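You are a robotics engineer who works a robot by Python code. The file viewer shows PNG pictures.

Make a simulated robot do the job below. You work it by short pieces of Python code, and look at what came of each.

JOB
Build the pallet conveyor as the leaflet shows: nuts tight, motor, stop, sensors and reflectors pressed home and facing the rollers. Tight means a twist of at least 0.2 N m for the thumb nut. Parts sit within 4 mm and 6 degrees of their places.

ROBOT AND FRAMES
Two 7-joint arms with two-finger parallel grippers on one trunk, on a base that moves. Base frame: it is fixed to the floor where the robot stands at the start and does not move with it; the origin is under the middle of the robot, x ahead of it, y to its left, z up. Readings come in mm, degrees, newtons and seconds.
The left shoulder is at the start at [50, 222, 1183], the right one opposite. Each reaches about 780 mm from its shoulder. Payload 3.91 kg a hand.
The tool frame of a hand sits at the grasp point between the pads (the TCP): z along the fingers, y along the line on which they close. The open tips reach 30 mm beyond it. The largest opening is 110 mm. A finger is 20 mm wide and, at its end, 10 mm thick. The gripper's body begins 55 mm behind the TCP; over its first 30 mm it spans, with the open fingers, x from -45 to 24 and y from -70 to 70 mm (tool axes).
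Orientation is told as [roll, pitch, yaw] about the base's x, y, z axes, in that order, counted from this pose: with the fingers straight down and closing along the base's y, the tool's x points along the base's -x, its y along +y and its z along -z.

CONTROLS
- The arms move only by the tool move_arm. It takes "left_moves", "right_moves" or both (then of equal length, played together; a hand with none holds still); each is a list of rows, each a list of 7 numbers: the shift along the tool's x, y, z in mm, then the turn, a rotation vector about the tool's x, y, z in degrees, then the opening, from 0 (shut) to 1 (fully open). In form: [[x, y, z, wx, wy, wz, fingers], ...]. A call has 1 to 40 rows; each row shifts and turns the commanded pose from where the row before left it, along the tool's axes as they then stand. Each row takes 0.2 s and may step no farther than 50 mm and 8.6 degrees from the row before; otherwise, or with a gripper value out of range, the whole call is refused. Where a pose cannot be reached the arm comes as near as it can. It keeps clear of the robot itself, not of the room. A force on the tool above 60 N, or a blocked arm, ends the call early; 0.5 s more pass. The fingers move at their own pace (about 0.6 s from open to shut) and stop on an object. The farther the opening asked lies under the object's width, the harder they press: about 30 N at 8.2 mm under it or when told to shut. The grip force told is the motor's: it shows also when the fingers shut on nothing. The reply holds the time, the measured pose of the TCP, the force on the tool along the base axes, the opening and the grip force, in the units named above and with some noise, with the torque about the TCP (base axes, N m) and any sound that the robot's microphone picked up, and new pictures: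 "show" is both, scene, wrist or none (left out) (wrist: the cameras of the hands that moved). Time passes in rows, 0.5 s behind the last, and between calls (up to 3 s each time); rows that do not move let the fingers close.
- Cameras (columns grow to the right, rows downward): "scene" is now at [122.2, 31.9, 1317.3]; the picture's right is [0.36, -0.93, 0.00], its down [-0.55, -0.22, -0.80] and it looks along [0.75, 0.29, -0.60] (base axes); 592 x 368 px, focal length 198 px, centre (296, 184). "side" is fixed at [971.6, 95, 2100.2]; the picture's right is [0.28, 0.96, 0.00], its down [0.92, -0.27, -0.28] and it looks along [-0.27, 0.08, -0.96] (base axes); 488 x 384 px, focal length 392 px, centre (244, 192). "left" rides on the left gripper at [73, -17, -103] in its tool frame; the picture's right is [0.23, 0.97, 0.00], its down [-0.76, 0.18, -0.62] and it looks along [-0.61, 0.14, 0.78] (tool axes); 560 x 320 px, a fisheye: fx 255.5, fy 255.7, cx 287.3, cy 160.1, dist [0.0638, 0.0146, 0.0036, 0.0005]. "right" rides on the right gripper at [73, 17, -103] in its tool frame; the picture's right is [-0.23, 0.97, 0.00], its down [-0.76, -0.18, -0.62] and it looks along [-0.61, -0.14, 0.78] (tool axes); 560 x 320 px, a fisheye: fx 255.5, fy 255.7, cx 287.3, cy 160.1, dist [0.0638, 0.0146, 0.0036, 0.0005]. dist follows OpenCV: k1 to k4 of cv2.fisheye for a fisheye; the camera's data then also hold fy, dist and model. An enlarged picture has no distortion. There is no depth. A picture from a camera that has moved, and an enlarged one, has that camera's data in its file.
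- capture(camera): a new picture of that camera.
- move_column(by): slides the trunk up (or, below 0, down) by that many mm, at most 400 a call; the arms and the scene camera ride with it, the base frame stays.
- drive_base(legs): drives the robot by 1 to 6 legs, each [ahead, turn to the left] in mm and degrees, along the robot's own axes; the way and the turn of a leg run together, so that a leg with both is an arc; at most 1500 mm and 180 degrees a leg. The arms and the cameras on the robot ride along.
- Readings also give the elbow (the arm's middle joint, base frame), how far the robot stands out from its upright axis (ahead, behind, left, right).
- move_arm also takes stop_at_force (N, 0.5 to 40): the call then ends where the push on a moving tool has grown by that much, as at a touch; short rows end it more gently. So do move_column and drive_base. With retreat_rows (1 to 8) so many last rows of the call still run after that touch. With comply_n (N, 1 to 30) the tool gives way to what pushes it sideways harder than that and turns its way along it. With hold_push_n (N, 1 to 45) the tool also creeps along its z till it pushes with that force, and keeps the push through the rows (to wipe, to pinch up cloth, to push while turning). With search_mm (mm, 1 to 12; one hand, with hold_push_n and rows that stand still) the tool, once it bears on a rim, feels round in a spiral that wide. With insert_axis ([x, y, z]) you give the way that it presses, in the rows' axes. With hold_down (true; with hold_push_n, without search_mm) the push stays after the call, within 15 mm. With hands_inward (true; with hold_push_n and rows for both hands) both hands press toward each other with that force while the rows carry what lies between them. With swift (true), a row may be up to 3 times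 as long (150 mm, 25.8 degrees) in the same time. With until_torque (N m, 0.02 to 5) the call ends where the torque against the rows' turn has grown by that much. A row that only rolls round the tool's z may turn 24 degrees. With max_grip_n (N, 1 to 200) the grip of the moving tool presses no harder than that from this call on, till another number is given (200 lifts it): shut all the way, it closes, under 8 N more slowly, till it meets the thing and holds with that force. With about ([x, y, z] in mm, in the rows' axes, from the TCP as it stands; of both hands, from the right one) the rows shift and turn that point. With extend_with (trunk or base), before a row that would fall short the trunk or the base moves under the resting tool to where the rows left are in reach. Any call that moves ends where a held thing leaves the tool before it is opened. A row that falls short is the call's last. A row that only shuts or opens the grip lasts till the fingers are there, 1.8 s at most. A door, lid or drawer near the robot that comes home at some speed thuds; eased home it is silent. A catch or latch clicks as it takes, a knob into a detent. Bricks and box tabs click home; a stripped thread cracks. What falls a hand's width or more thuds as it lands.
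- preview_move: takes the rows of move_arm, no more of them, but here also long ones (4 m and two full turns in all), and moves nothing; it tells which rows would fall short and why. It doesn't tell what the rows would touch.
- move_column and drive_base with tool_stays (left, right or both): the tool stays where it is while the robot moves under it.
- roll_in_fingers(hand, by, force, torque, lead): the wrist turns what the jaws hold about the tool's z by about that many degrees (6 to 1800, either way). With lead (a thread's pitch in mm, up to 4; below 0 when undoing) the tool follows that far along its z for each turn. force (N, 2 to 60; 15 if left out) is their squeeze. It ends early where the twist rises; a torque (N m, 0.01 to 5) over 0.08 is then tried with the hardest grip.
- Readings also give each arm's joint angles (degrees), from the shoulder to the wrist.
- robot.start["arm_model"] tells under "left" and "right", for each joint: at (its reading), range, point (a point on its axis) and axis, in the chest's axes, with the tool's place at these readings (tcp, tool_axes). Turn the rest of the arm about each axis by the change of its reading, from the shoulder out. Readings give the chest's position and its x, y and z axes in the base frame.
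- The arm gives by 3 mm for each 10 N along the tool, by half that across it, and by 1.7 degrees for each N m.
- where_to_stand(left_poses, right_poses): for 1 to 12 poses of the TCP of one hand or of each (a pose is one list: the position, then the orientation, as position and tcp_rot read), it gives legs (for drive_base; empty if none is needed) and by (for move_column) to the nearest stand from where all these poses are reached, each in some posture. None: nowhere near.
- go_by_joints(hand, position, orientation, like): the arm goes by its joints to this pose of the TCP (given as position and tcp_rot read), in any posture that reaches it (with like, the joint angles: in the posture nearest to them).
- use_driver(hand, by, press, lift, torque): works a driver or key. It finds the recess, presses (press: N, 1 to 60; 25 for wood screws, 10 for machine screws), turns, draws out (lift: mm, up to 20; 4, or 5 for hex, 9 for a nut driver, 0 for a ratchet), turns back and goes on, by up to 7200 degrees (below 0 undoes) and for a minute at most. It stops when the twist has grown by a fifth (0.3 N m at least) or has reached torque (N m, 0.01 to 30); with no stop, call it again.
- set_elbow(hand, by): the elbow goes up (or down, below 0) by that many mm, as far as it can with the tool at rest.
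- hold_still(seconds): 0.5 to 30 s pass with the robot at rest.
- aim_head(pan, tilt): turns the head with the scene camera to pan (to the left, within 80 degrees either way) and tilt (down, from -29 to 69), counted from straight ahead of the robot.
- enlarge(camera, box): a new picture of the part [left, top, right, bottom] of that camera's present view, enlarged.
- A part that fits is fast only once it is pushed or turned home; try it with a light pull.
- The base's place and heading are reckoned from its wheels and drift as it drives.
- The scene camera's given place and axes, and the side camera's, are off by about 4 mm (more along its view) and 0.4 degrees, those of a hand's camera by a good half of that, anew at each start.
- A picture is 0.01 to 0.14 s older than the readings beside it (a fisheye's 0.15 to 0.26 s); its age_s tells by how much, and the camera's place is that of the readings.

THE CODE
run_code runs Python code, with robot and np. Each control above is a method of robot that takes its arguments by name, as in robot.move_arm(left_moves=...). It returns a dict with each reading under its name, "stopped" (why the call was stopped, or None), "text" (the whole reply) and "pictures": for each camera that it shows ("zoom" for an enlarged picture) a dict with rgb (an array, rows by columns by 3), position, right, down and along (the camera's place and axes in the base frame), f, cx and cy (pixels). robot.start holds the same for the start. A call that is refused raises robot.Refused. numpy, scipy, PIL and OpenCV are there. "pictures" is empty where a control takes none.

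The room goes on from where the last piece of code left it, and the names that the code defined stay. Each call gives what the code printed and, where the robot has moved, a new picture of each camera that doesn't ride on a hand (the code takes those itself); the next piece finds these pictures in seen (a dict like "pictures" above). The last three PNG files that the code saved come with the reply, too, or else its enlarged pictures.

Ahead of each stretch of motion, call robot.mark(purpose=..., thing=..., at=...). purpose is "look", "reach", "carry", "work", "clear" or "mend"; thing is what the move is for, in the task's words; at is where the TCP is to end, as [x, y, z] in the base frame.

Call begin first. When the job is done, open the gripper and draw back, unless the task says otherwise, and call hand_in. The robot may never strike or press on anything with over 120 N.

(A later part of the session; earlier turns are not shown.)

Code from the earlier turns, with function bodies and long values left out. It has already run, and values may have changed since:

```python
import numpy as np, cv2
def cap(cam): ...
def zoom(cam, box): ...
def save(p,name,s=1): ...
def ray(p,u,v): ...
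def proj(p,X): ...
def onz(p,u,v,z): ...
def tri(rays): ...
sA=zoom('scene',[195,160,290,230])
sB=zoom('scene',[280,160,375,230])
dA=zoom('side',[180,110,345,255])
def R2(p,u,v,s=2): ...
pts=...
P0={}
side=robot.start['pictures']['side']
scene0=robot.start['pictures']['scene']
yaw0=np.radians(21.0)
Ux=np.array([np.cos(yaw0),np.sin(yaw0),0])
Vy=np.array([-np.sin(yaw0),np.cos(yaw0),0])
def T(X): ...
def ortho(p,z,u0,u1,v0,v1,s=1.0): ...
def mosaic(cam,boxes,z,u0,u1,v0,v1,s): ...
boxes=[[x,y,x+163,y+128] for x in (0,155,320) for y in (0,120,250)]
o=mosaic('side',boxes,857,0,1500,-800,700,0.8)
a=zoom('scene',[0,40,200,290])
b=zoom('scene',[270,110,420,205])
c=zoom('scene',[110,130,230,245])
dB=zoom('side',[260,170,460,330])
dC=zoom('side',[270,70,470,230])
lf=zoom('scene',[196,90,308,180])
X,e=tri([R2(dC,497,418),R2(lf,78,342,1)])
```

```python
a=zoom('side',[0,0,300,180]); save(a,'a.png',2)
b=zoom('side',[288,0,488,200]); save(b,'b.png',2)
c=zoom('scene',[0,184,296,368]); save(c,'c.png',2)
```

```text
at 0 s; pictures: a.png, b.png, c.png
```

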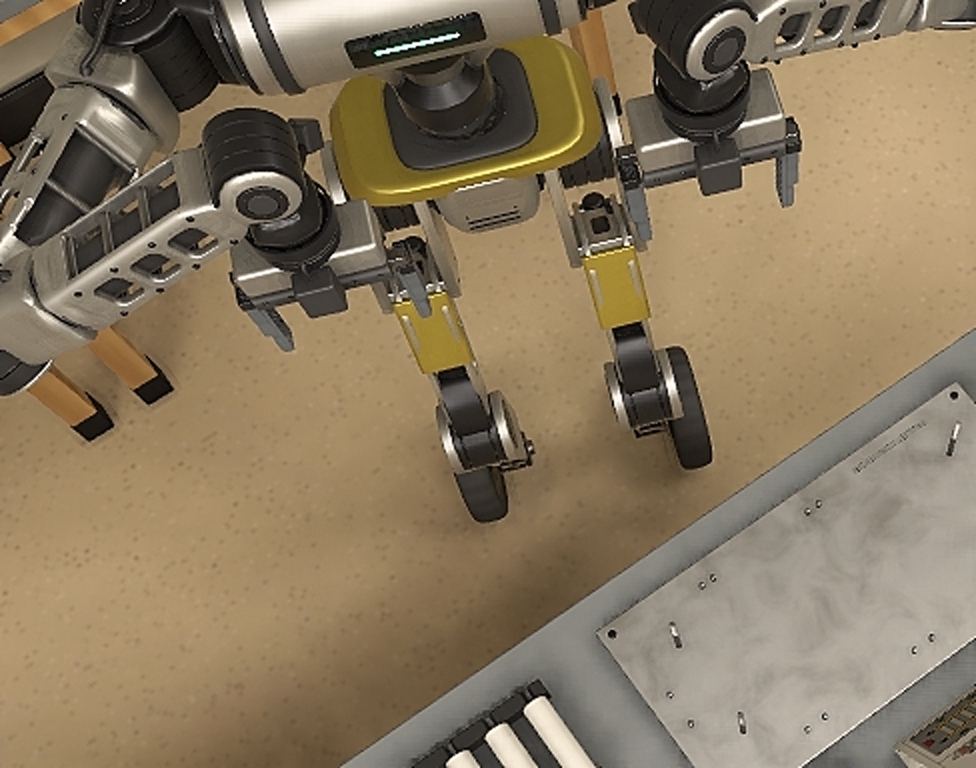

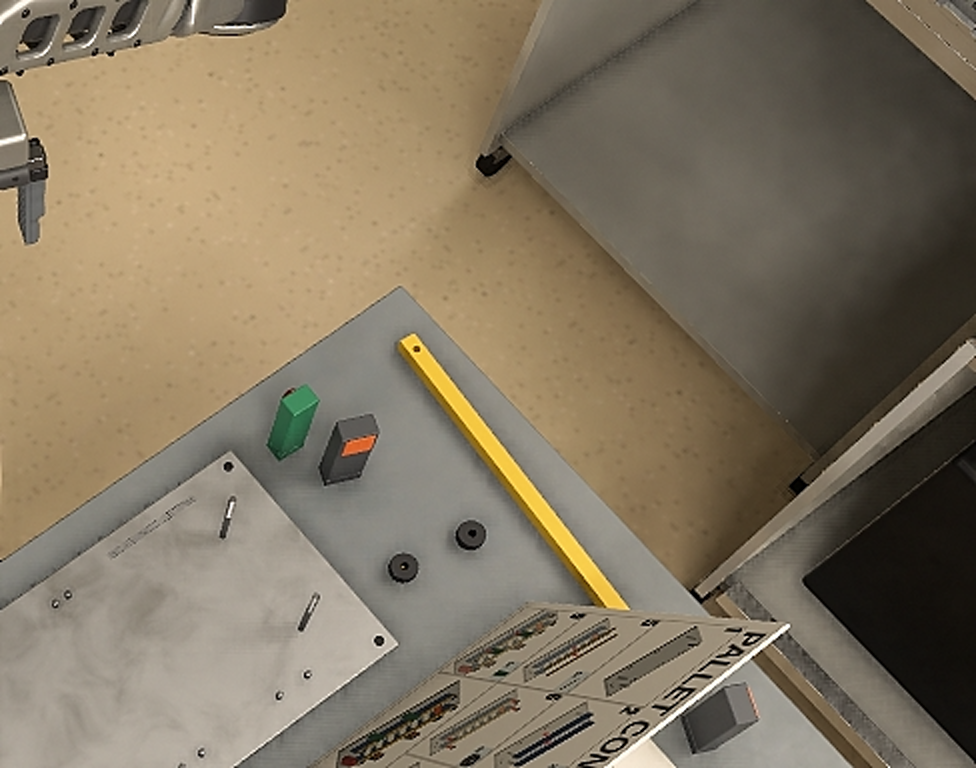

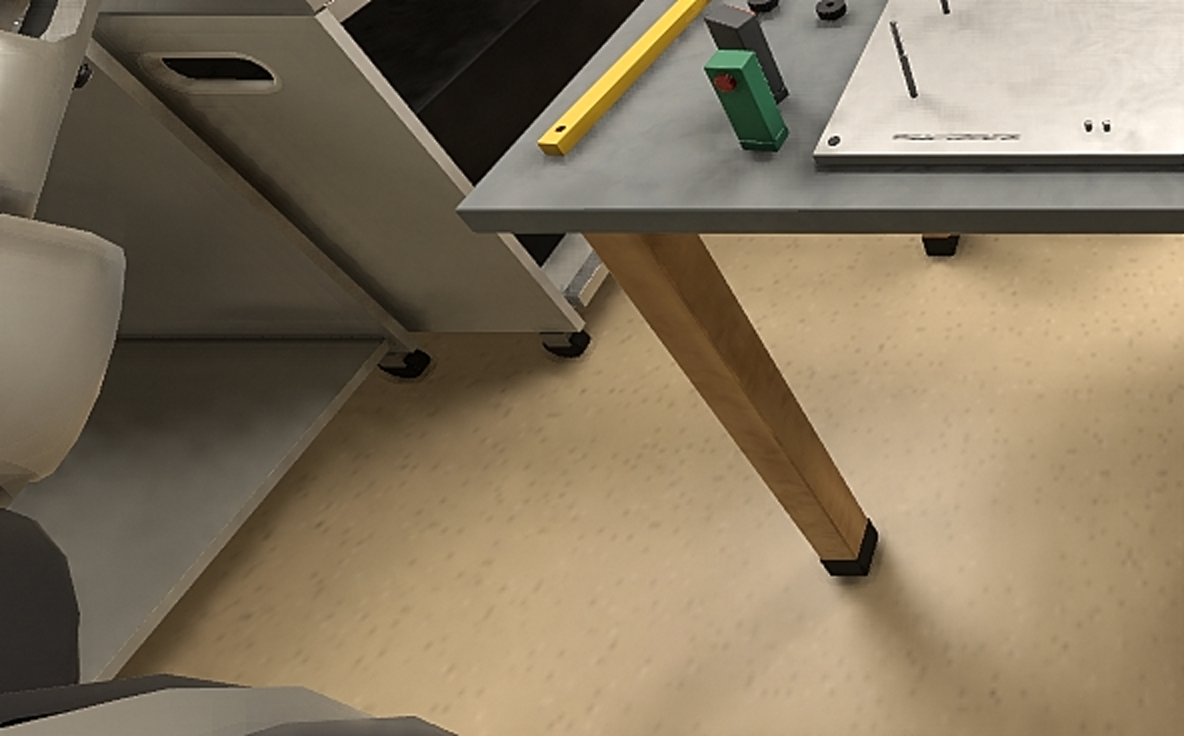

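```python
for nm,(u,v) in dict(leg1=(93,432),leg2=(152,398),leg3=(612,108),wheelR=(485,500),wheelL=(690,440)).items():
    X=onz(a,u/2,v/2,0 if 'leg' in nm else 100); print(nm,X,T(X))
for z in (800,900,950,1000,1050):
    print(z,'hipfront',onz(a,470/2,190/2,z),'hipL',onz(a,600/2,130/2,z),'hipR',onz(a,340/2,165/2,z),'grey',onz(a,495/2,228/2,z-100))
for nm,(u,v) in dict(c1=(490,170),c2=(797,490),c3=(708,603)).items():
    X=onz(b,u/2,v/2,10); print(nm,X,T(X))
print(T(onz(b,975/2,345/2,750)))
import inspect
print([m for m in dir(robot) if not m.startswith('_')])
for m in ['move_arm','preview_move','where_to_stand','go_by_joints','drive_base','roll_in_fingers','mark']:
    try: print(m,inspect.signature(getattr(robot,m)))
    except Exception as e: print(m,e)
```

```text
leg1 [-316.77 -837.07    0.  ] [-595.72 -667.95    0.  ]
leg2 [-353.91 -725.69    0.  ] [-590.47 -550.66    0.  ]
leg3 [-721.01  223.55    0.  ] [-593.01  467.09    0.  ]
wheelR [  55.32 -177.03  100.  ] [ -11.8 -185.1  100. ]
wheelL [ 46.49 182.19 100.  ] [108.69 153.43 100.  ]
800 hipfront [-12.57 -13.87 800.  ] hipL [-50.1  153.22 800.  ] hipR [ -89.67 -154.55  800.  ] grey [-25.25  -3.88 700.  ]
900 hipfront [ 63.12  -5.5  900.  ] hipL [ 28.48 148.74 900.  ] hipR [  -8.05 -135.35  900.  ] grey [ 45.94   3.18 800.  ]
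950 hipfront [100.97  -1.31 950.  ] hipL [ 67.77 146.5  950.  ] hipR [  32.76 -125.76  950.  ] grey [ 81.54   6.71 850.  ]
1000 hipfront [ 138.82    2.88 1000.  ] hipL [ 107.06  144.26 1000.  ] hipR [  73.57 -116.16 1000.  ] grey [117.14  10.24 900.  ]
1050 hipfront [ 176.66    7.06 1050.  ] hipL [ 146.35  142.03 1050.  ] hipR [ 114.39 -106.57 1050.  ] grey [152.73  13.77 950.  ]
c1 [-328.71 1240.59   10.  ] [ 137.71 1275.99   10.  ]
c2 [ 335.1 1481.8   10. ] [ 843.87 1263.29   10.  ]
c3 [ 466.68 1278.45   10.  ] [ 893.83 1026.29   10.  ]
[873.79 982.52 750.  ]
['Refused', 'start']
move_arm (**given)
preview_move (**given)
where_to_stand (**given)
go_by_joints (**given)
drive_base (**given)
roll_in_fingers (**given)
mark (**given)
at 0 s; pictures: none, as the robot has not moved
```

```python
from scipy.spatial.transform import Rotation as Rot
R0=np.diag([-1.,1,-1])
def rpy2R(r): return Rot.from_euler('xyz',r,degrees=True).as_matrix()@R0
def R2rpy(R): return Rot.from_matrix(R@R0).as_euler('xyz',degrees=True)
def Bf(u,v,z): return u*Ux+v*Vy+np.array([0,0,z])
def ask(hand,lst):
    try:
        r=robot.where_to_stand(**{hand+'_poses':[[float(x) for x in list(Bf(*p[:3]))+list(p[3:])] for p in lst]})
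        print(r['text'])
        return r
    except robot.Refused as e: print('refused',e)
for nm,h,l in [('nut','right',[(1072,12,875,0,0,21)]),('nutL','left',[(1072,12,875,0,0,21)]),('motor','right',[(1078,-58,890,0,0,-17)]),('strip','left',[(1070,235,875,0,0,-69)]),('stop','right',[(968,-90,920,0,0,21)]),('refl','left',[(997,415,920,0,0,21)])]:
    print(nm); r=ask(h,l)
print(r.keys())
```

```text
nut
legs: None
by: None
nutL
legs: None
by: None
motor
legs: None
by: None
strip
legs: None
by: None
stop
legs: [[300.0, 0.0], [0.0, 90.0]]
by: 0.0
refl
legs: [[0.0, 53.1], [375.0, 0.0], [0.0, -53.1]]
by: -100.0
dict_keys(['stopped', 'text', 'legs', 'by', 'pictures'])
at 0 s; pictures: scene, side
```

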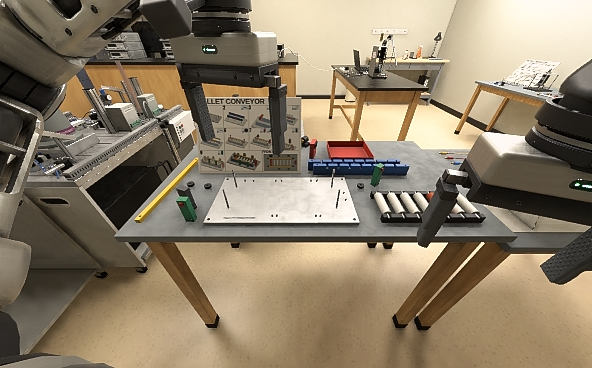

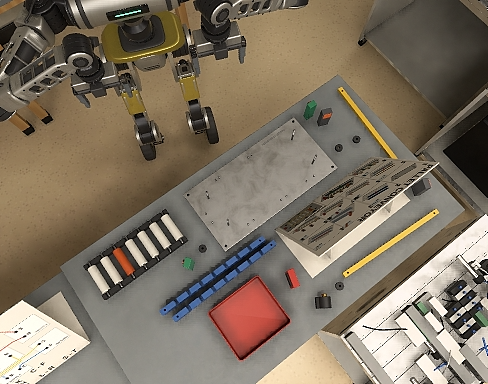

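```python
def stand_of(legs,x=-1.6,y=2.4,h=0.0):
    for d,t in legs:
        if abs(t)>1e-6 and abs(d)>1e-6:
            r=d/np.radians(t); h0=np.radians(h);h1=np.radians(h+t)
            x+=r*(np.sin(h1)-np.sin(h0)); y-=r*(np.cos(h1)-np.cos(h0))
        else:
            x+=d*np.cos(np.radians(h)); y+=d*np.sin(np.radians(h))
        h+=t
    return x,y,h
import time
t0=time.time()
for h,v in (('right',-50),('left',200)):
  for u in (960,1000,1030,1060):
    r=robot.where_to_stand(**{h+'_poses':[[float(x) for x in list(Bf(u,v,880))+[0,0,21]]]})
    if r['legs'] is None: print(h,u,None);continue
    x,y,hd=stand_of(r['legs']); print(h,u,T(np.array([x,y,0])),hd-21,r['by'])
print(time.time()-t0)
```

```text
right 960 [ 279.44 -104.7     0.  ] 69.0 -100.0
right 1000 [ 279.44 -104.7     0.  ] 69.0 -100.0
right 1030 [ 279.44 -104.7     0.  ] 69.0 -100.0
right 1060 None
left 960 [290.06 132.24   0.  ] -51.0 -200.0
left 1000 [290.06 132.24   0.  ] -81.0 -100.0
left 1030 [290.06 132.24   0.  ] -81.0 -100.0
left 1060 [290.06 132.24   0.  ] -81.0 -100.0
1.989903211593628
at 0 s; pictures: scene, side
```

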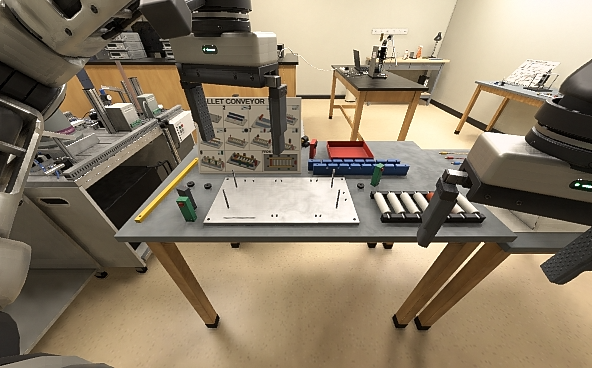

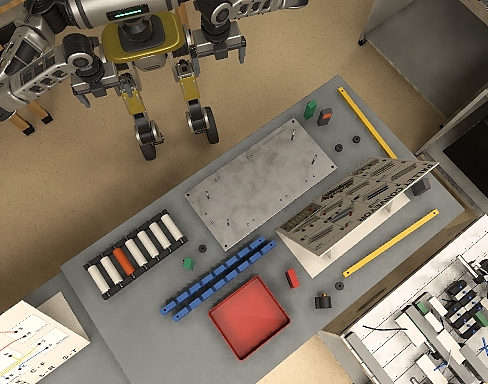

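```python
for v in (-60,0,40,80):
  for u in (900,930,950,970,990,1010):
    r=robot.where_to_stand(left_poses=[[float(x) for x in list(Bf(u,v+222,950))+[0,0,21]]],right_poses=[[float(x) for x in list(Bf(u,v-222,950))+[0,0,21]]])
    if r['legs'] is None: print(v,u,None);break
    x,y,hd=stand_of(r['legs']); print(v,u,T(np.array([x,y,0])),hd-21,r['by'])
z1=zoom('side',[280,255,361,319]); save(z1,'a.png',2)
z2=zoom('side',[385,165,466,229]); save(z2,'b.png',2)
z3=zoom('scene',[290,125,340,165]); save(z3,'c.png',2)
```

```text
-60 900 [ 349.46 -131.57    0.  ] -6.0 0.0
-60 930 None
0 900 [333.17  35.54   0.  ] -5.999999999999998 0.0
0 930 None
40 900 [333.17  35.54   0.  ] -5.999999999999998 0.0
40 930 None
80 900 [333.17  35.54   0.  ] -5.999999999999998 0.0
80 930 None
at 0 s; pictures: scene, side, a.png, b.png, c.png
```

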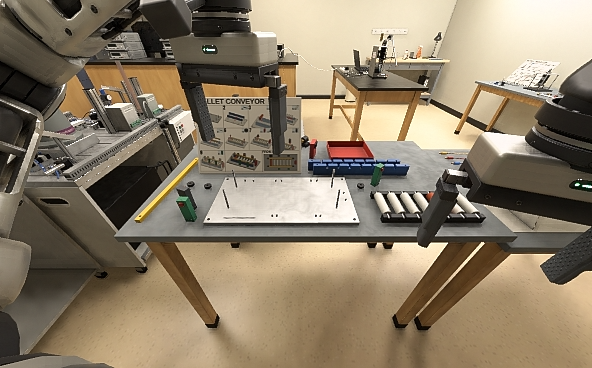

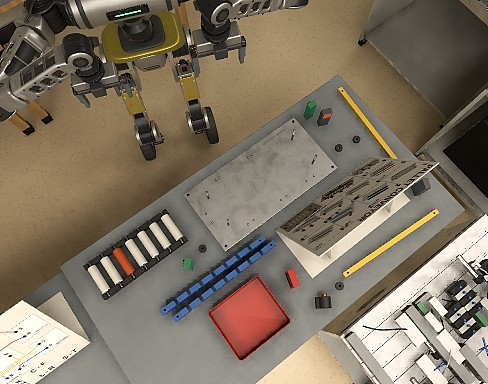

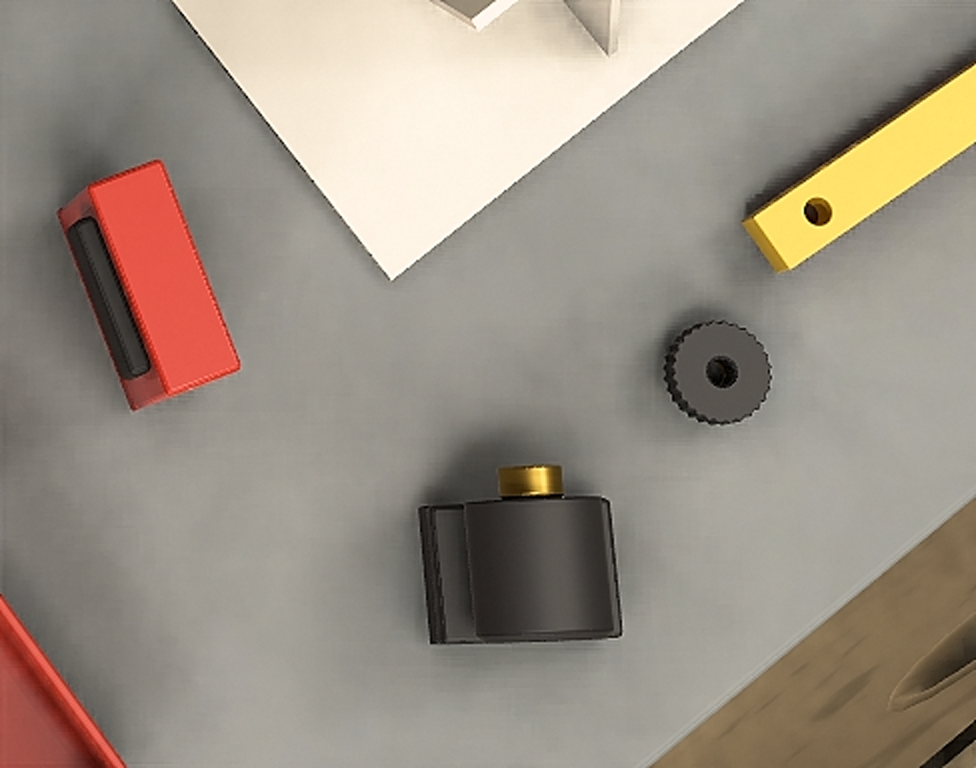

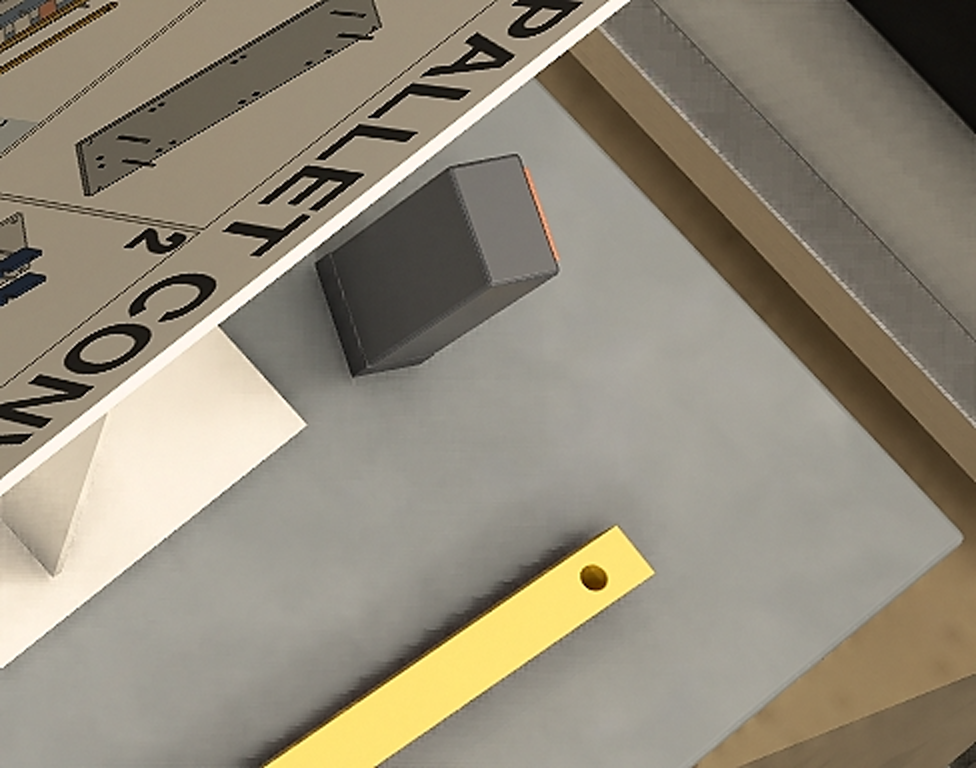

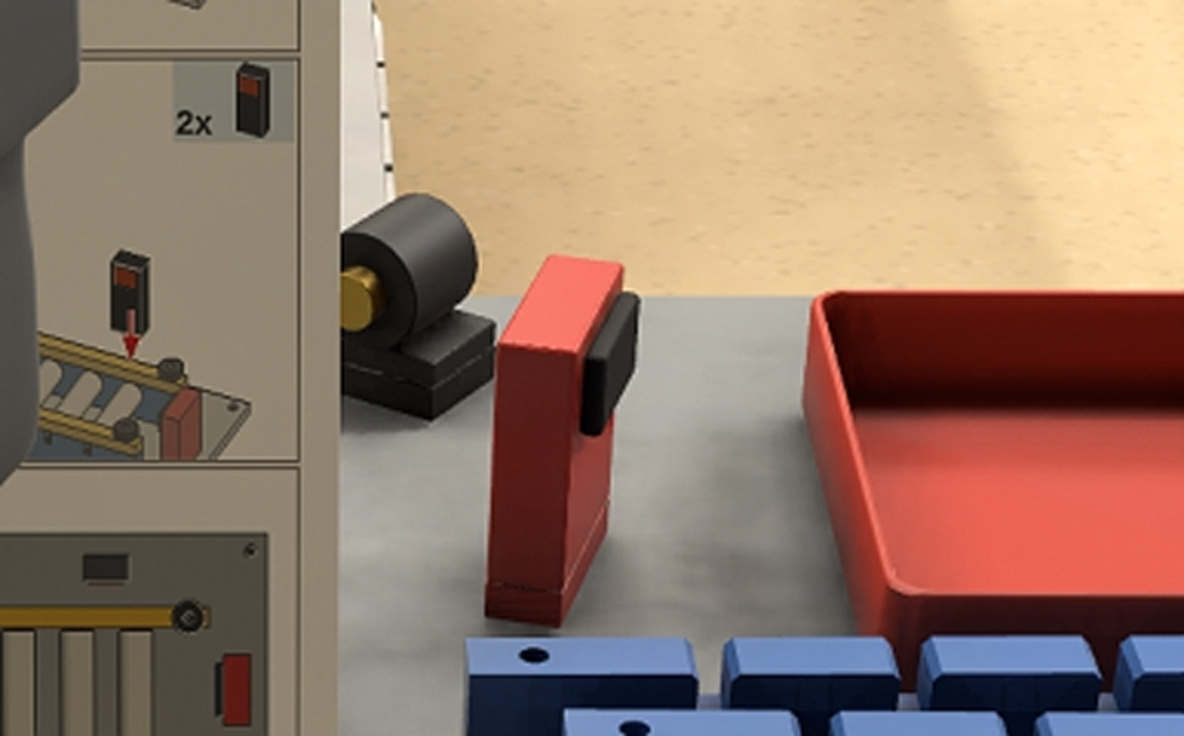

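```python
lA=zoom('left',[270,80,410,200]); save(lA,'a.png',2)
lB=zoom('left',[170,95,320,205]); save(lB,'b.png',2)
rA=zoom('right',[440,70,560,185]); save(rA,'c.png',2)
for p in (lA,lB,rA): print({k:v for k,v in p.items() if k!='rgb'},p['rgb'].shape)
```

```text
{'position': array([ 274. ,  189. , 1312.8]), 'right': array([-0.23,  0.97, -0.  ]), 'down': array([0.76, 0.18, 0.62]), 'along': array([ 0.61,  0.14, -0.78]), 'f': 939.8, 'cx': 65.2, 'cy': 362.5, 'age_s': 0.173} (560, 560, 3)
{'position': array([ 274. ,  189. , 1312.8]), 'right': array([-0.23,  0.97, -0.  ]), 'down': array([0.76, 0.18, 0.62]), 'along': array([ 0.61,  0.14, -0.78]), 'f': 894.0, 'cx': 443.0, 'cy': 318.7, 'age_s': 0.173} (560, 560, 3)
{'position': array([ 248.5,  -97.5, 1241.2]), 'right': array([ 0.23,  0.97, -0.  ]), 'down': array([ 0.76, -0.18,  0.62]), 'along': array([ 0.61, -0.14, -0.78]), 'f': 605.7, 'cx': -401.5, 'cy': 396.5, 'age_s': 0.182} (560, 560, 3)
at 0 s; pictures: a.png, b.png, c.png
```

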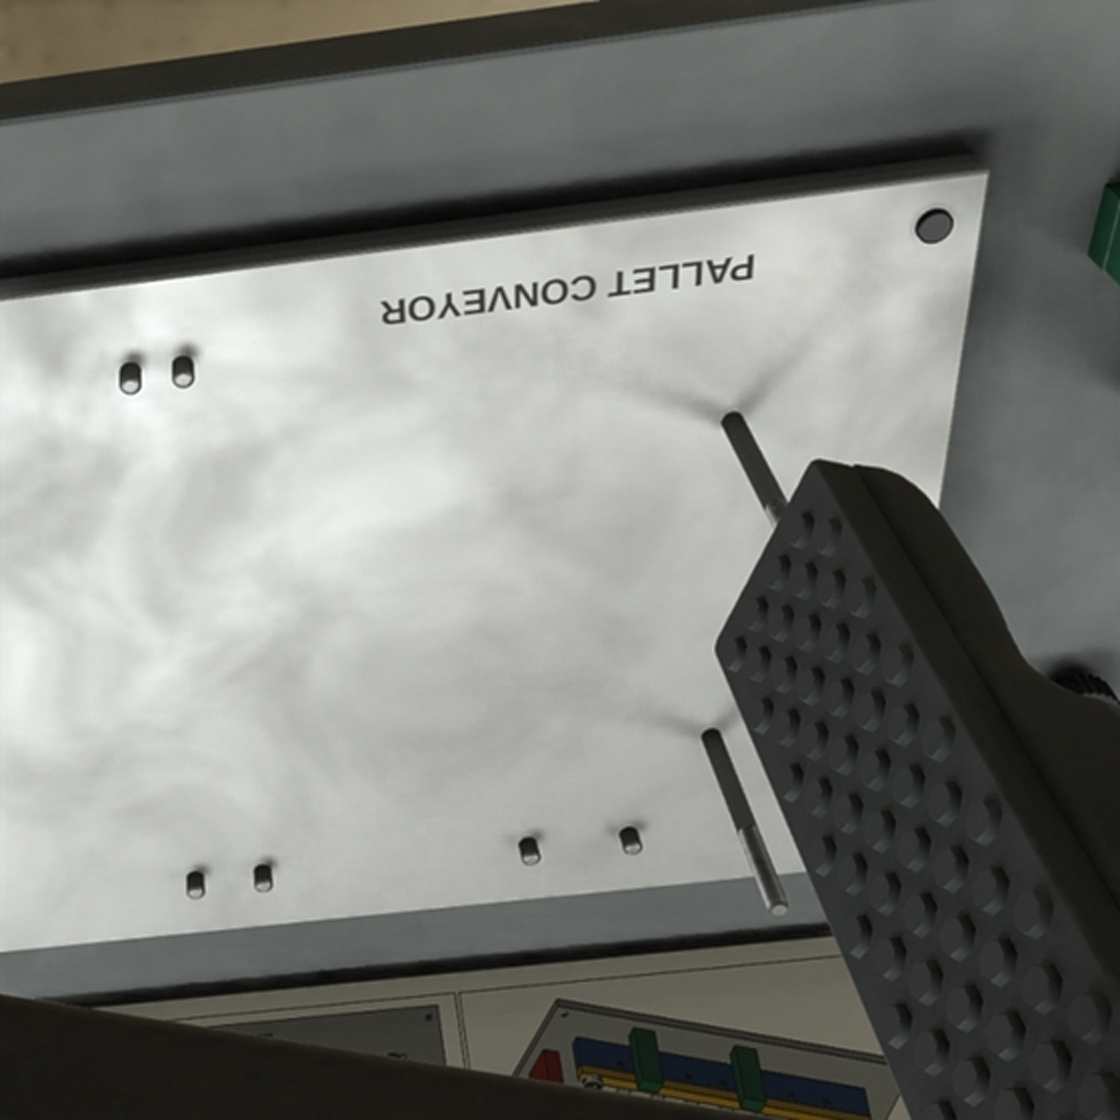

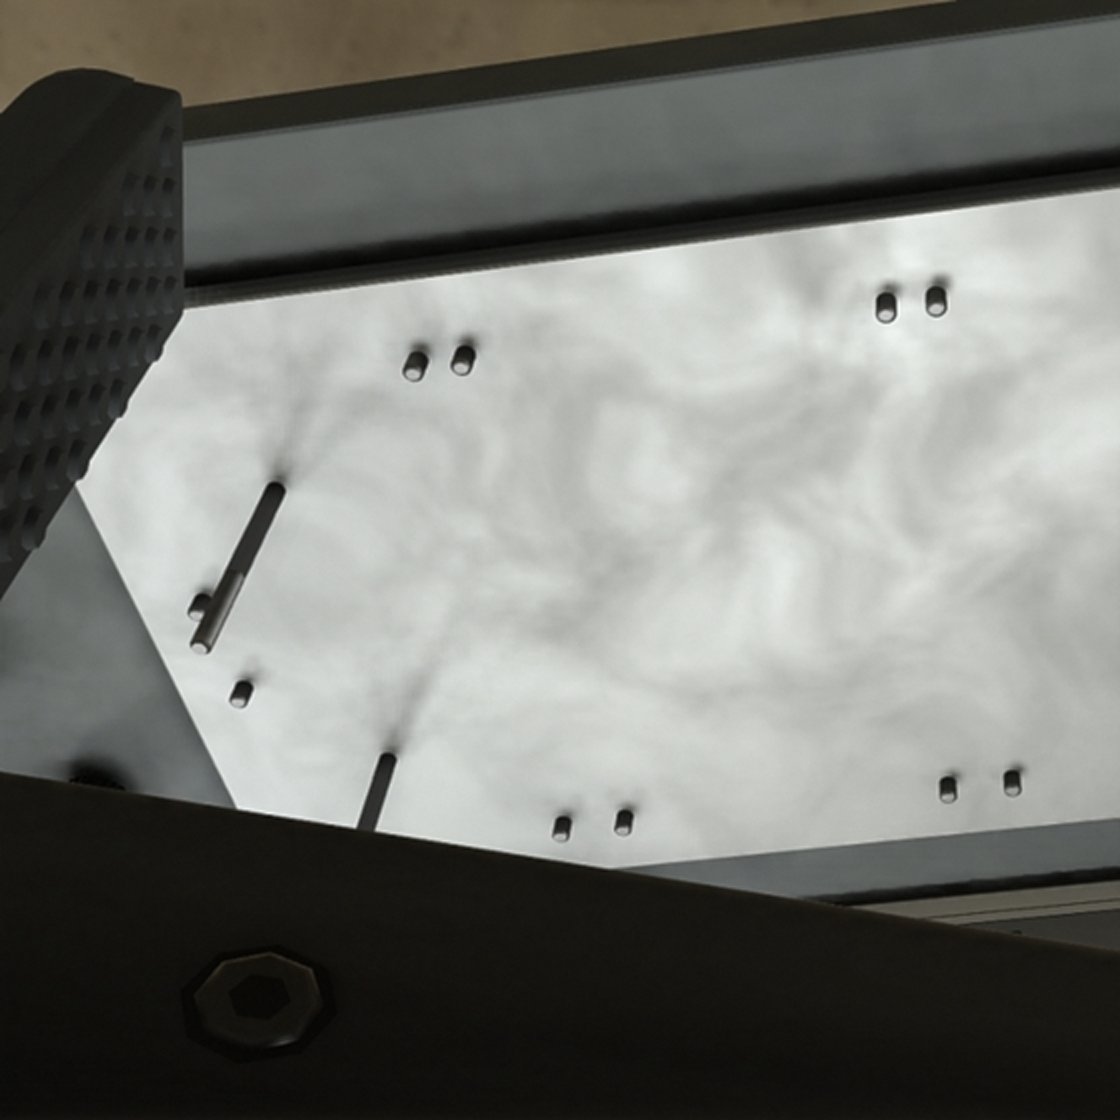

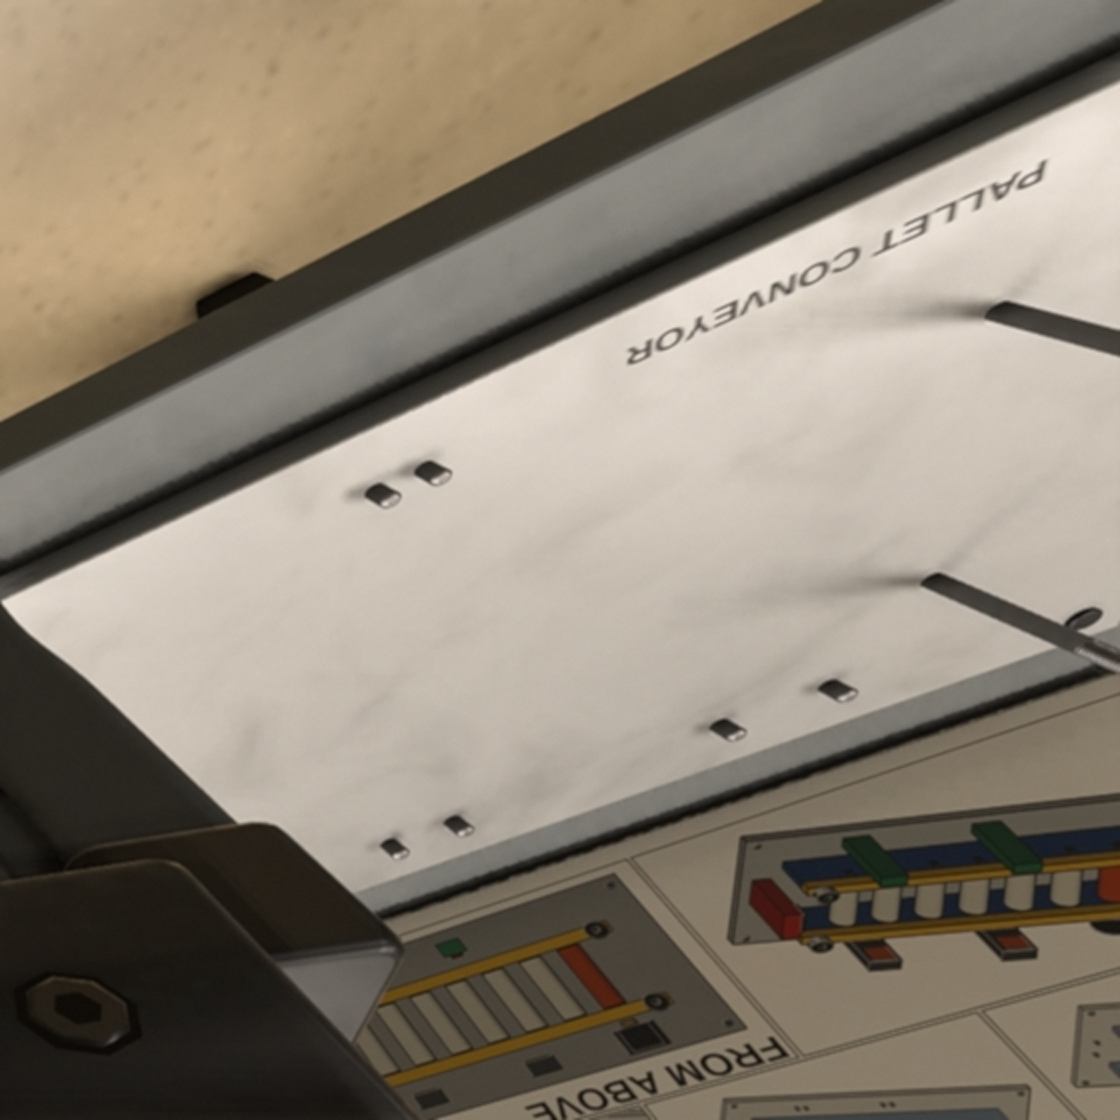

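```python
from scipy.optimize import least_squares
obs=[]
for k,v in pts.items():
    for p,u,w in v: obs.append((k,'scene' if p is not dA else 'side',p,u/2,w/2))
for k,u,w in [('cNL',989,171),('bNL',935,227),('sNLb',732,420),('sFLb',711,736),('sFLtop',779,908),('m1',631,846),('m2',530,857),('r1a',263,884),('r1b',195,891),('g1a',183,379),('g1b',130,385)]: obs.append((k,'left',lA,u/2,w/2))
for k,u,w in [('g1a',936,308),('g1b',886,314),('g2a',461,367),('g2b',413,373),('sNRb',276,489),('sNRtop',200,648),('st_f',238,701),('sFRb',389,759),('r2a',623,829),('r2b',560,835),('r1a',1013,789),('r1b',948,796)]: obs.append((k,'left',lB,u/2,w/2))
for k,u,w in [('g1a',444,479),('g1b',393,502),('m1',850,695),('m2',739,735),('r1a',467,831),('r1b',403,854),('sNLb',1000,311),('sFLb',933,580)]: obs.append((k,'right',rA,u/2,w/2))
def corr(p,c):
    # c: 3 shift (camera axes), 3 rotvec deg (camera axes)
    A=np.stack([p['right'],p['down'],p['along']],1).astype(float)
    U_,_,Vt=np.linalg.svd(A);A=U_@Vt
    A2=A@Rot.from_rotvec(np.radians(c[3:])).as_matrix()
    return dict(p,position=p['position']+A@c[:3],right=A2[:,0],down=A2[:,1],along=A2[:,2])
def plate_pts(m):
    hu,hv,hs,hp,pu,pvl,pvr,bu,bvl,bvr,um,m1,m2,ur,v1,v2,dr,ug,dg,vs,ds=m
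    D={}
    for n,a in (('N',-1),('F',1)):
        for s,b in (('L',1),('R',-1)):
            D['s'+n+s+'top']=(a*hu,b*hv,hs); D['s'+n+s+'b']=(a*hu,b*hv,0)
            D['c'+n+s]=(a*pu,pvl if b>0 else pvr,0); D['b'+n+s]=(a*bu,bvl if b>0 else bvr,1)
    D.update(m1=(um,m1,hp),m2=(um,m2,hp),r1a=(ur,v1+dr,hp),r1b=(ur,v1-dr,hp),r2a=(ur,v2+dr,hp),r2b=(ur,v2-dr,hp),
      g1a=(ug,v1+dg,hp),g1b=(ug,v1-dg,hp),g2a=(ug,v2+dg,hp),g2b=(ug,v2-dg,hp),st_f=(ds,vs,hp),st_n=(-ds,vs,hp))
    return {k:np.array(v,float) for k,v in D.items()}
m0=[55,176,77,8,117,235,-235,105,223,-223,92,150,118,92,22,-113,11,-92,7,-213,18]
def Rz(d): return Rot.from_euler('z',d,degrees=True).as_matrix()
cams=['scene','side','left','right']
sig={'scene':[4,4,6,.4,.4,.4],'side':[4,4,8,.4,.4,.4],'left':[2.2,2.2,3,.25,.25,.25],'right':[2.2,2.2,3,.25,.25,.25]}
def res(x):
    D=plate_pts(x[:21]);o=x[21:24];R=Rz(x[24]);r=[]
    C={c:x[25+6*i:31+6*i] for i,c in enumerate(cams)}
    for k,c,p,u,v in obs:
        r+=list((proj(corr(p,C[c]),o+R@D[k])-(u,v))/0.5)
    for c in cams: r+=list(C[c]/sig[c])
    return np.array(r)
x0=np.r_[m0,Bf(658,31,865),21,np.zeros(24)]
s=least_squares(res,x0)
x=s.x; cov=np.linalg.inv(s.jac.T@s.jac);sd=np.sqrt(np.diag(cov))
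print(dict(zip('hu,hv,hs,hp,pu,pvl,pvr,bu,bvl,bvr,um,m1,m2,ur,v1,v2,dr,ug,dg,vs,ds'.split(','),np.round(x[:21],2))))
print(sd[:21]);print(x[21:25],sd[21:25],T(x[21:24]))
for i,c in enumerate(cams): print(c,x[25+6*i:31+6*i],sd[25+6*i:31+6*i])
r=res(x)[:2*len(obs)].reshape(-1,2)*.5; print(np.sqrt((r**2).mean()))
for o_,e in zip(obs,r):
    if np.hypot(*e)>1: print(o_[0],o_[1],e)
```

```text
{'hu': np.float64(54.9), 'hv': np.float64(174.27), 'hs': np.float64(76.1), 'hp': np.float64(7.17), 'pu': np.float64(116.68), 'pvl': np.float64(232.88), 'pvr': np.float64(-233.34), 'bu': np.float64(104.33), 'bvl': np.float64(221.05), 'bvr': np.float64(-221.24), 'um': np.float64(91.42), 'm1': np.float64(150.06), 'm2': np.float64(118.21), 'ur': np.float64(91.65), 'v1': np.float64(22.23), 'v2': np.float64(-112.11), 'dr': np.float64(10.97), 'ug': np.float64(-91.39), 'dg': np.float64(6.98), 'vs': np.float64(-211.11), 'ds': np.float64(17.95)}
[0.33 1.   0.49 0.19 0.68 1.36 1.36 0.61 1.29 1.29 0.58 0.88 0.71 0.56 0.18 0.66 0.11 0.54 0.09 1.22 0.25]
[595.64 261.51 864.87  20.88] [2.48 2.04 3.18 0.14] [649.79  30.69 864.87]
scene [-0.92  1.84  6.73 -0.44  0.2   0.22] [1.68 1.74 2.05 0.07 0.12 0.09]
side [ 1.73 -2.09 -0.52  0.25 -0.21 -0.37] [3.06 3.16 5.67 0.13 0.13 0.14]
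left [-0.43  1.09  0.6   0.07  0.09  0.2 ] [1.68 1.56 1.96 0.09 0.11 0.12]
right [-1.09 -0.36 -1.36 -0.11 -0.06 -0.07] [1.71 1.62 2.07 0.11 0.12 0.13]
0.23284087033478382
at 0 s; pictures: none, as the robot has not moved
```

```python
def mfix(hs,hp): return [55,175,hs,hp,117,234,-234,105,222,-222,92,151,119,92,22.5,-112.5,11,-92,7,-212,18]
def res2(y): return res(np.r_[mfix(y[0],y[1]),y[2:]])
s=least_squares(res2,np.r_[76,7,x[21:]]);y=s.x;sd=np.sqrt(np.diag(np.linalg.inv(s.jac.T@s.jac)))
print(y[:6],sd[:6]); r=res2(y)[:2*len(obs)]*.5;print(np.sqrt((r**2).mean()))
CAL={c:y[6+6*i:12+6*i].copy() for i,c in enumerate(cams)};print(CAL)
PM=plate_pts(mfix(y[0],y[1]))
PO0=y[2:5].copy();PY0=y[5]
PO=PO0.copy();PY=PY0   # plate pose in the (drifting) reported base frame
def toP(p,cam):
    q=corr(p,CAL[cam]); o,yw=(PO0,PY0) if cam=='side' else (PO,PY); R=Rz(yw).T
    return dict(q,position=R@(q['position']-o),right=R@q['right'],down=R@q['down'],along=R@q['along'])
def capP(cam): return toP(cap(cam),cam)
def zoomP(cam,box): return toP(zoom(cam,box),cam)
RAW={}
def zat(cam,X,half=None,mm=None):
    # zoom round a plate-frame point
    if cam not in RAW or RAW[cam][0]!=STAMP[0]: RAW[cam]=(STAMP[0],cap(cam))
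    p=toP(RAW[cam][1],cam); u,v=proj(p,X); H,W=p['rgb'].shape[:2]
    if half is None: half=mm*p['f']/np.linalg.norm(np.array(X)-p['position'])
    hw=half*(W/H if cam in('scene','side') else 1)
    b=[max(0,round(u-hw)),max(0,round(v-half)),min(W,round(u+hw)),min(H,round(v+half))]
    raw=zoom(cam,b); q=toP(raw,cam); q['raw']=raw; q['cam']=cam
    return q
STAMP=[0]
def orthoP(p,z,uc,vc,hu,hv,s=4.0,grid=10):
    uu,vv=np.meshgrid(uc+hu-(np.arange(int(2*hu*s))+.5)/s,vc+hv-(np.arange(int(2*hv*s))+.5)/s,indexing='ij')
    X=np.stack([uu,vv,np.full_like(uu,z)],-1)
    q=proj(p,X).astype(np.float32)-0.5
    o=cv2.remap(p['rgb'],q[...,0],q[...,1],cv2.INTER_CUBIC)
    if grid:
        for u in np.arange(np.ceil((uc-hu)/grid)*grid,uc+hu,grid):
            yy=int((uc+hu-u)*s);cv2.line(o,(0,yy),(8,yy),(255,255,0),1);cv2.putText(o,'%d'%u,(10,yy+4),0,0.35,(255,255,0))
        for v in np.arange(np.ceil((vc-hv)/grid)*grid,vc+hv,grid):
            xx=int((vc+hv-v)*s);cv2.line(o,(xx,0),(xx,8),(255,255,0),1);cv2.putText(o,'%d'%v,(xx-12,20),0,0.35,(255,255,0))
    return o
def TP(a,ca,b,cb,sa=2,sb=2):
    X,e=tri([ray(toP(a[0],ca),a[1]/sa,a[2]/sa),ray(toP(b[0],cb),b[1]/sb,b[2]/sb)]);return X,np.round(e,1)
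print('leaf top right',TP((dB,295,415),'side',(lf,497,29),'scene',2,1))
print('leaf bot right',TP((dB,82,290),'side',(lf,497,342),'scene',2,1))
print('leaf bot left',TP((dC,497,418),'side',(lf,78,342),'scene',2,1))
print('table NL',TP((dC,335,22),'side',(scene0,115,236),'scene',2,1))
for nm,a,b in [('stop top far right',(165,393),(624,264)),('stop top far left',(241,370),(549,255)),('stop top near left',(161,160),(497,345)),('stop top near right',(89,187),(574,351)),('stop bottom near right',(57,214),(560,627)),('motor base near right bottom',(419,507),(433,418))]:
    print(nm,TP((z1,)+a,'side',(z3,)+b,'scene'))
```

```text
[ 76.37   7.22 597.26 262.22 863.65  20.9 ] [0.18 0.13 1.74 1.62 1.82 0.14]
0.2797806100183859
{'scene': array([-0.58,  1.87,  6.08, -0.41,  0.17,  0.21]), 'side': array([ 2.18, -0.87, -5.14,  0.23, -0.18, -0.39]), 'left': array([-0.  ,  1.31,  0.19,  0.02,  0.09,  0.19]), 'right': array([-1.47, -0.96, -0.85, -0.18, -0.03, -0.02])}
leaf top right (array([305.46, -63.46, 253.46]), array([0.7, 0.7]))
leaf bot right (array([158.72, -64.32,  -9.72]), array([0.8, 0.8]))
leaf bot left (array([156.71, 357.13,  -8.57]), array([0.6, 0.6]))
table NL (array([-157.78,  476.3 ,  -11.89]), array([0.9, 0.9]))
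stop top far right (array([ 331.98, -139.19,   63.65]), array([0., 0.]))
stop top far left (array([ 338.86, -120.87,   62.99]), array([0.1, 0.1]))
stop top near left (array([ 287.8 , -104.84,   62.72]), array([0.2, 0.2]))
stop top near right (array([ 282.3 , -123.13,   63.73]), array([0., 0.]))
stop bottom near right (array([ 282.1 , -123.61,  -11.75]), array([0., 0.]))
motor base near right bottom (array([395.8 , -95.82, -10.59]), array([0.4, 0.4]))
at 0 s; pictures: none, as the robot has not moved
```

```python
def pair(X,mm,name):
    a=zat('scene',X,mm=mm);b=zat('side',X,mm=mm)
    h=max(a['rgb'].shape[0],b['rgb'].shape[0])
    im=np.zeros((h,a['rgb'].shape[1]+b['rgb'].shape[1],3),np.uint8)
    im[:a['rgb'].shape[0],:a['rgb'].shape[1]]=a['rgb'];im[:b['rgb'].shape[0],a['rgb'].shape[1]:]=b['rgb']
    save(im,name,1.5); return a,b
def tp(ab,pa,pb,s=1.5):
    a,b=ab; X,e=tri([ray(a,pa[0]/s,pa[1]/s),ray(b,pb[0]/s-a['rgb'].shape[1],pb[1]/s)]);return X,round(e[0],1)
A=pair([170,-140,20],50,'a.png');B=pair([170,-460,20],55,'b.png');C=pair([-70,320,30],70,'c.png')
```

```text
at 0 s; pictures: a.png, b.png, c.png
```

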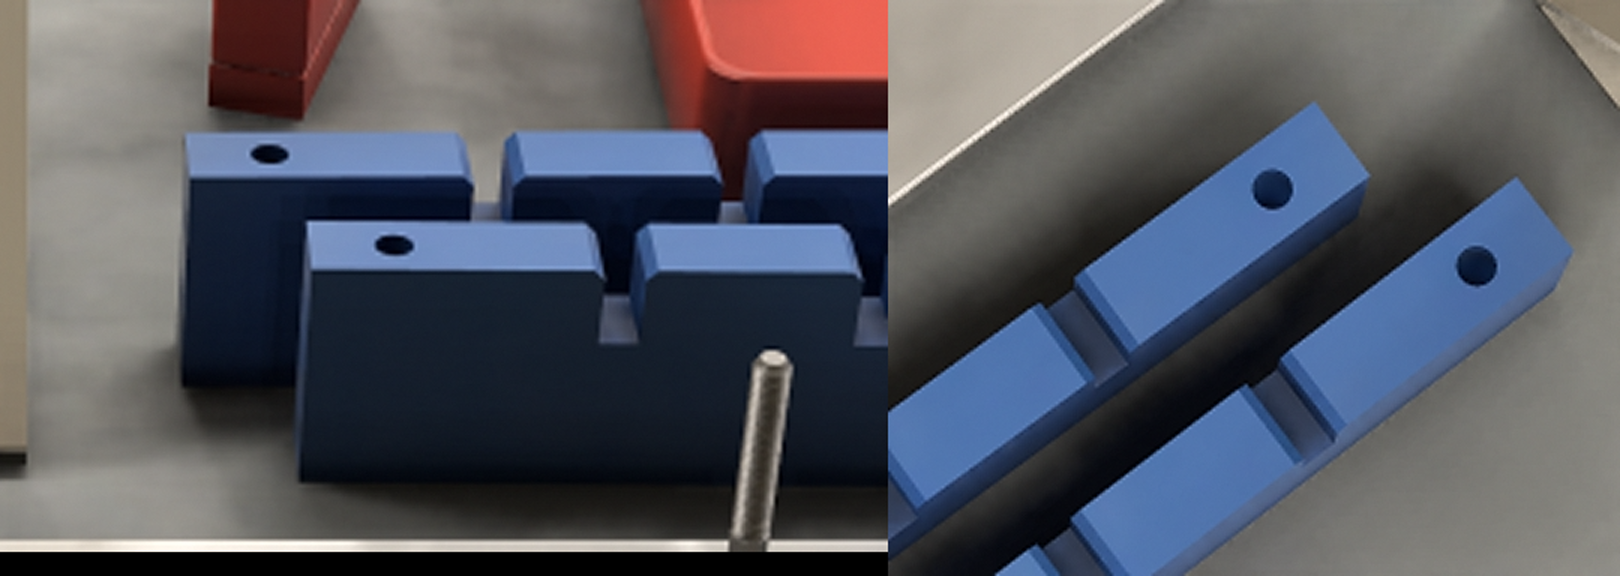

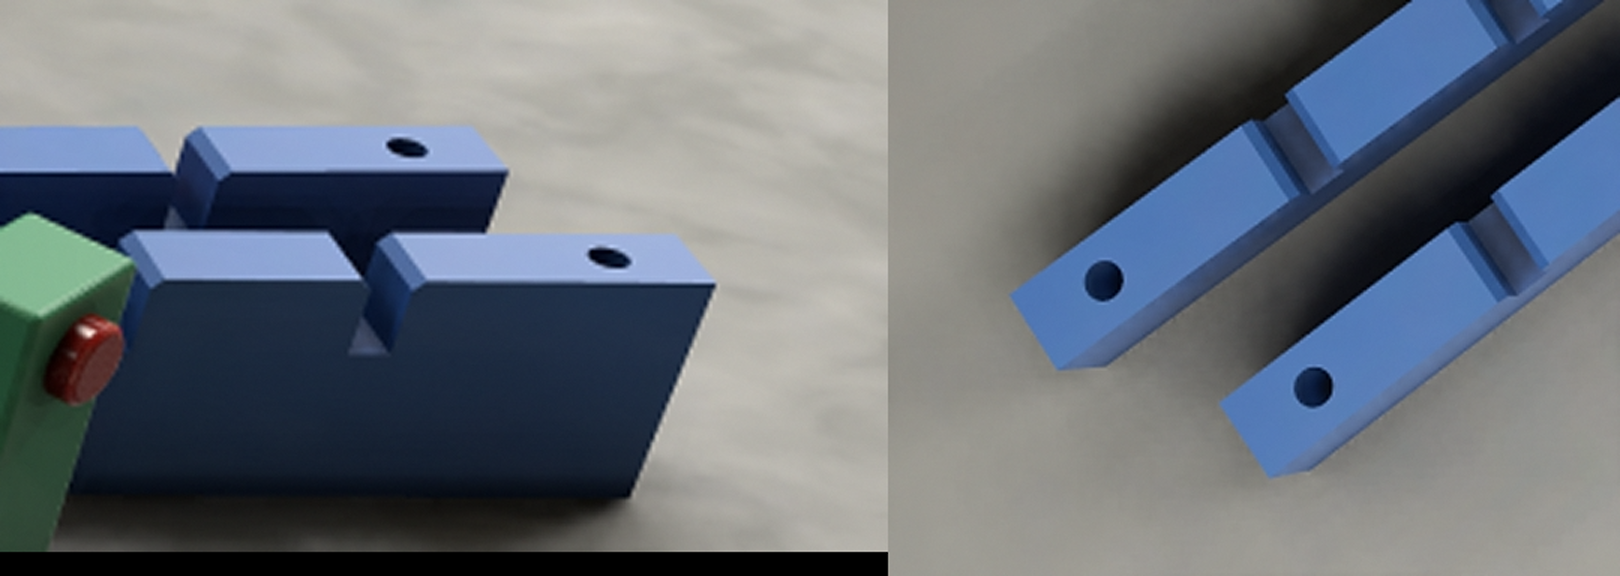

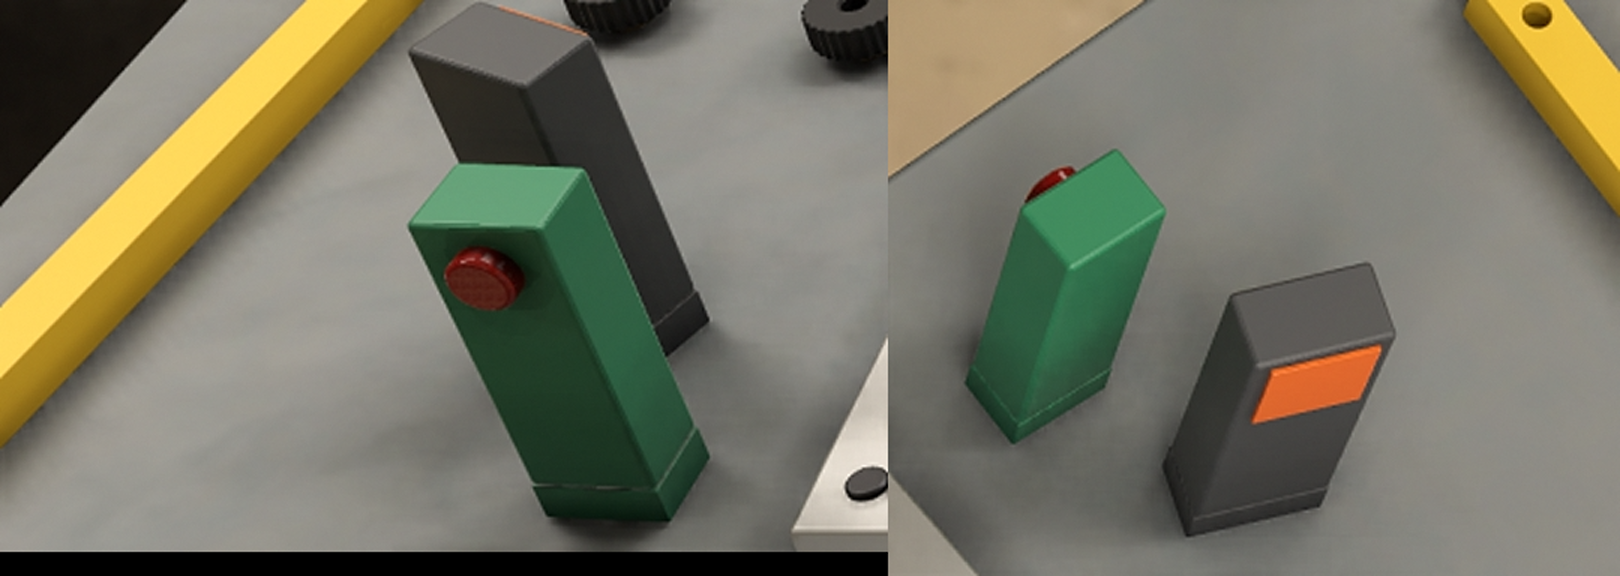

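```python
for nm,ab,pa,pb in [('rail1 holeL',A,(394,245),(1272,189)),('rail2 holeL',A,(270,154),(1476,266)),
 ('rail1 NL',A,(310,270),(1315,102)),('rail1 FL',A,(306,222),(1370,176)),('rail2 NL',A,(190,179),(1519,178)),('rail2 FL',A,(186,134),(1573,251)),
 ('rail1 holeR',B,(609,258),(1104,280)),('rail2 holeR',B,(407,148),(1313,386)),('rail1 NR',B,(716,284),(1010,294)),('rail1 FR',B,(676,235),(1060,370)),
 ('g NL',C,(409,225),(1117,149)),('g NR',C,(546,231),(1021,207)),('g FR',C,(586,168),(1070,268)),('g FL',C,(457,163),(1166,210)),('g botFR',C,(710,458),(1015,444)),('g botNR',C,(671,521),(964,383)),
 ('r NL',C,(408,49),(1371,262)),('r NR',C,(526,87),(1231,295)),('r FR',C,(593,38),(1256,367)),('r FL',C,(479,1),(1396,333)),('r botFR',C,(710,320),(1188,537))]:
    print(nm,*tp(ab,pa,pb))
print('slot floor', onz(A[0],620/1.5,343/1.5,0), [onz(A[0],620/1.5,343/1.5,z) for z in (15,20)],'rail bottom',onz(A[0],298/1.5,481/1.5,-11))
A2=pair([-50,-370,15],75,'a.png');B2=pair([80,-320,20],55,'b.png');C2=pair([70,320,0],55,'c.png')
```

```text
rail1 holeL [ 159.59 -129.1    32.87] 0.1
rail2 holeL [ 191.16 -109.21   32.91] 0.1
rail1 NL [ 151.99 -113.84   32.41] 0.0
rail1 FL [ 167.9  -114.18   32.57] 0.1
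rail2 NL [183.51 -94.08  32.25] 0.4
rail2 FL [199.08 -94.29  32.52] 0.2
rail1 holeR [ 155.05 -479.28   32.75] 0.2
rail2 holeR [ 192.58 -459.41   32.84] 0.2
rail1 NR [ 146.92 -494.15   32.51] 0.2
rail1 FR [ 163.07 -494.33   32.53] 0.0
g NL [-102.76  295.84   73.52] 0.4
g NR [-104.28  268.32   73.45] 1.0
g FR [-85.71 267.65  73.97] 0.5
g FL [-84.06 294.77  73.85] 0.2
g botFR [-85.15 268.08 -12.08] 0.4
g botNR [-104.84  268.29  -11.09] 0.2
r NL [-46.06 323.39  73.86] 0.3
r NR [-58.69 292.48  73.57] 0.6
r FR [-41.57 285.52  73.44] 0.5
r FL [-28.97 316.04  74.  ] 0.5
r botFR [-41.18 285.44 -11.63] 0.3
slot floor [ 179.   -174.43    0.  ] [array([ 155.55, -170.1 ,   15.  ]), array([ 147.73, -168.66,   20.  ])] rail bottom [ 150.22 -113.86  -11.  ]
at 0 s; pictures: a.png, b.png, c.png
```

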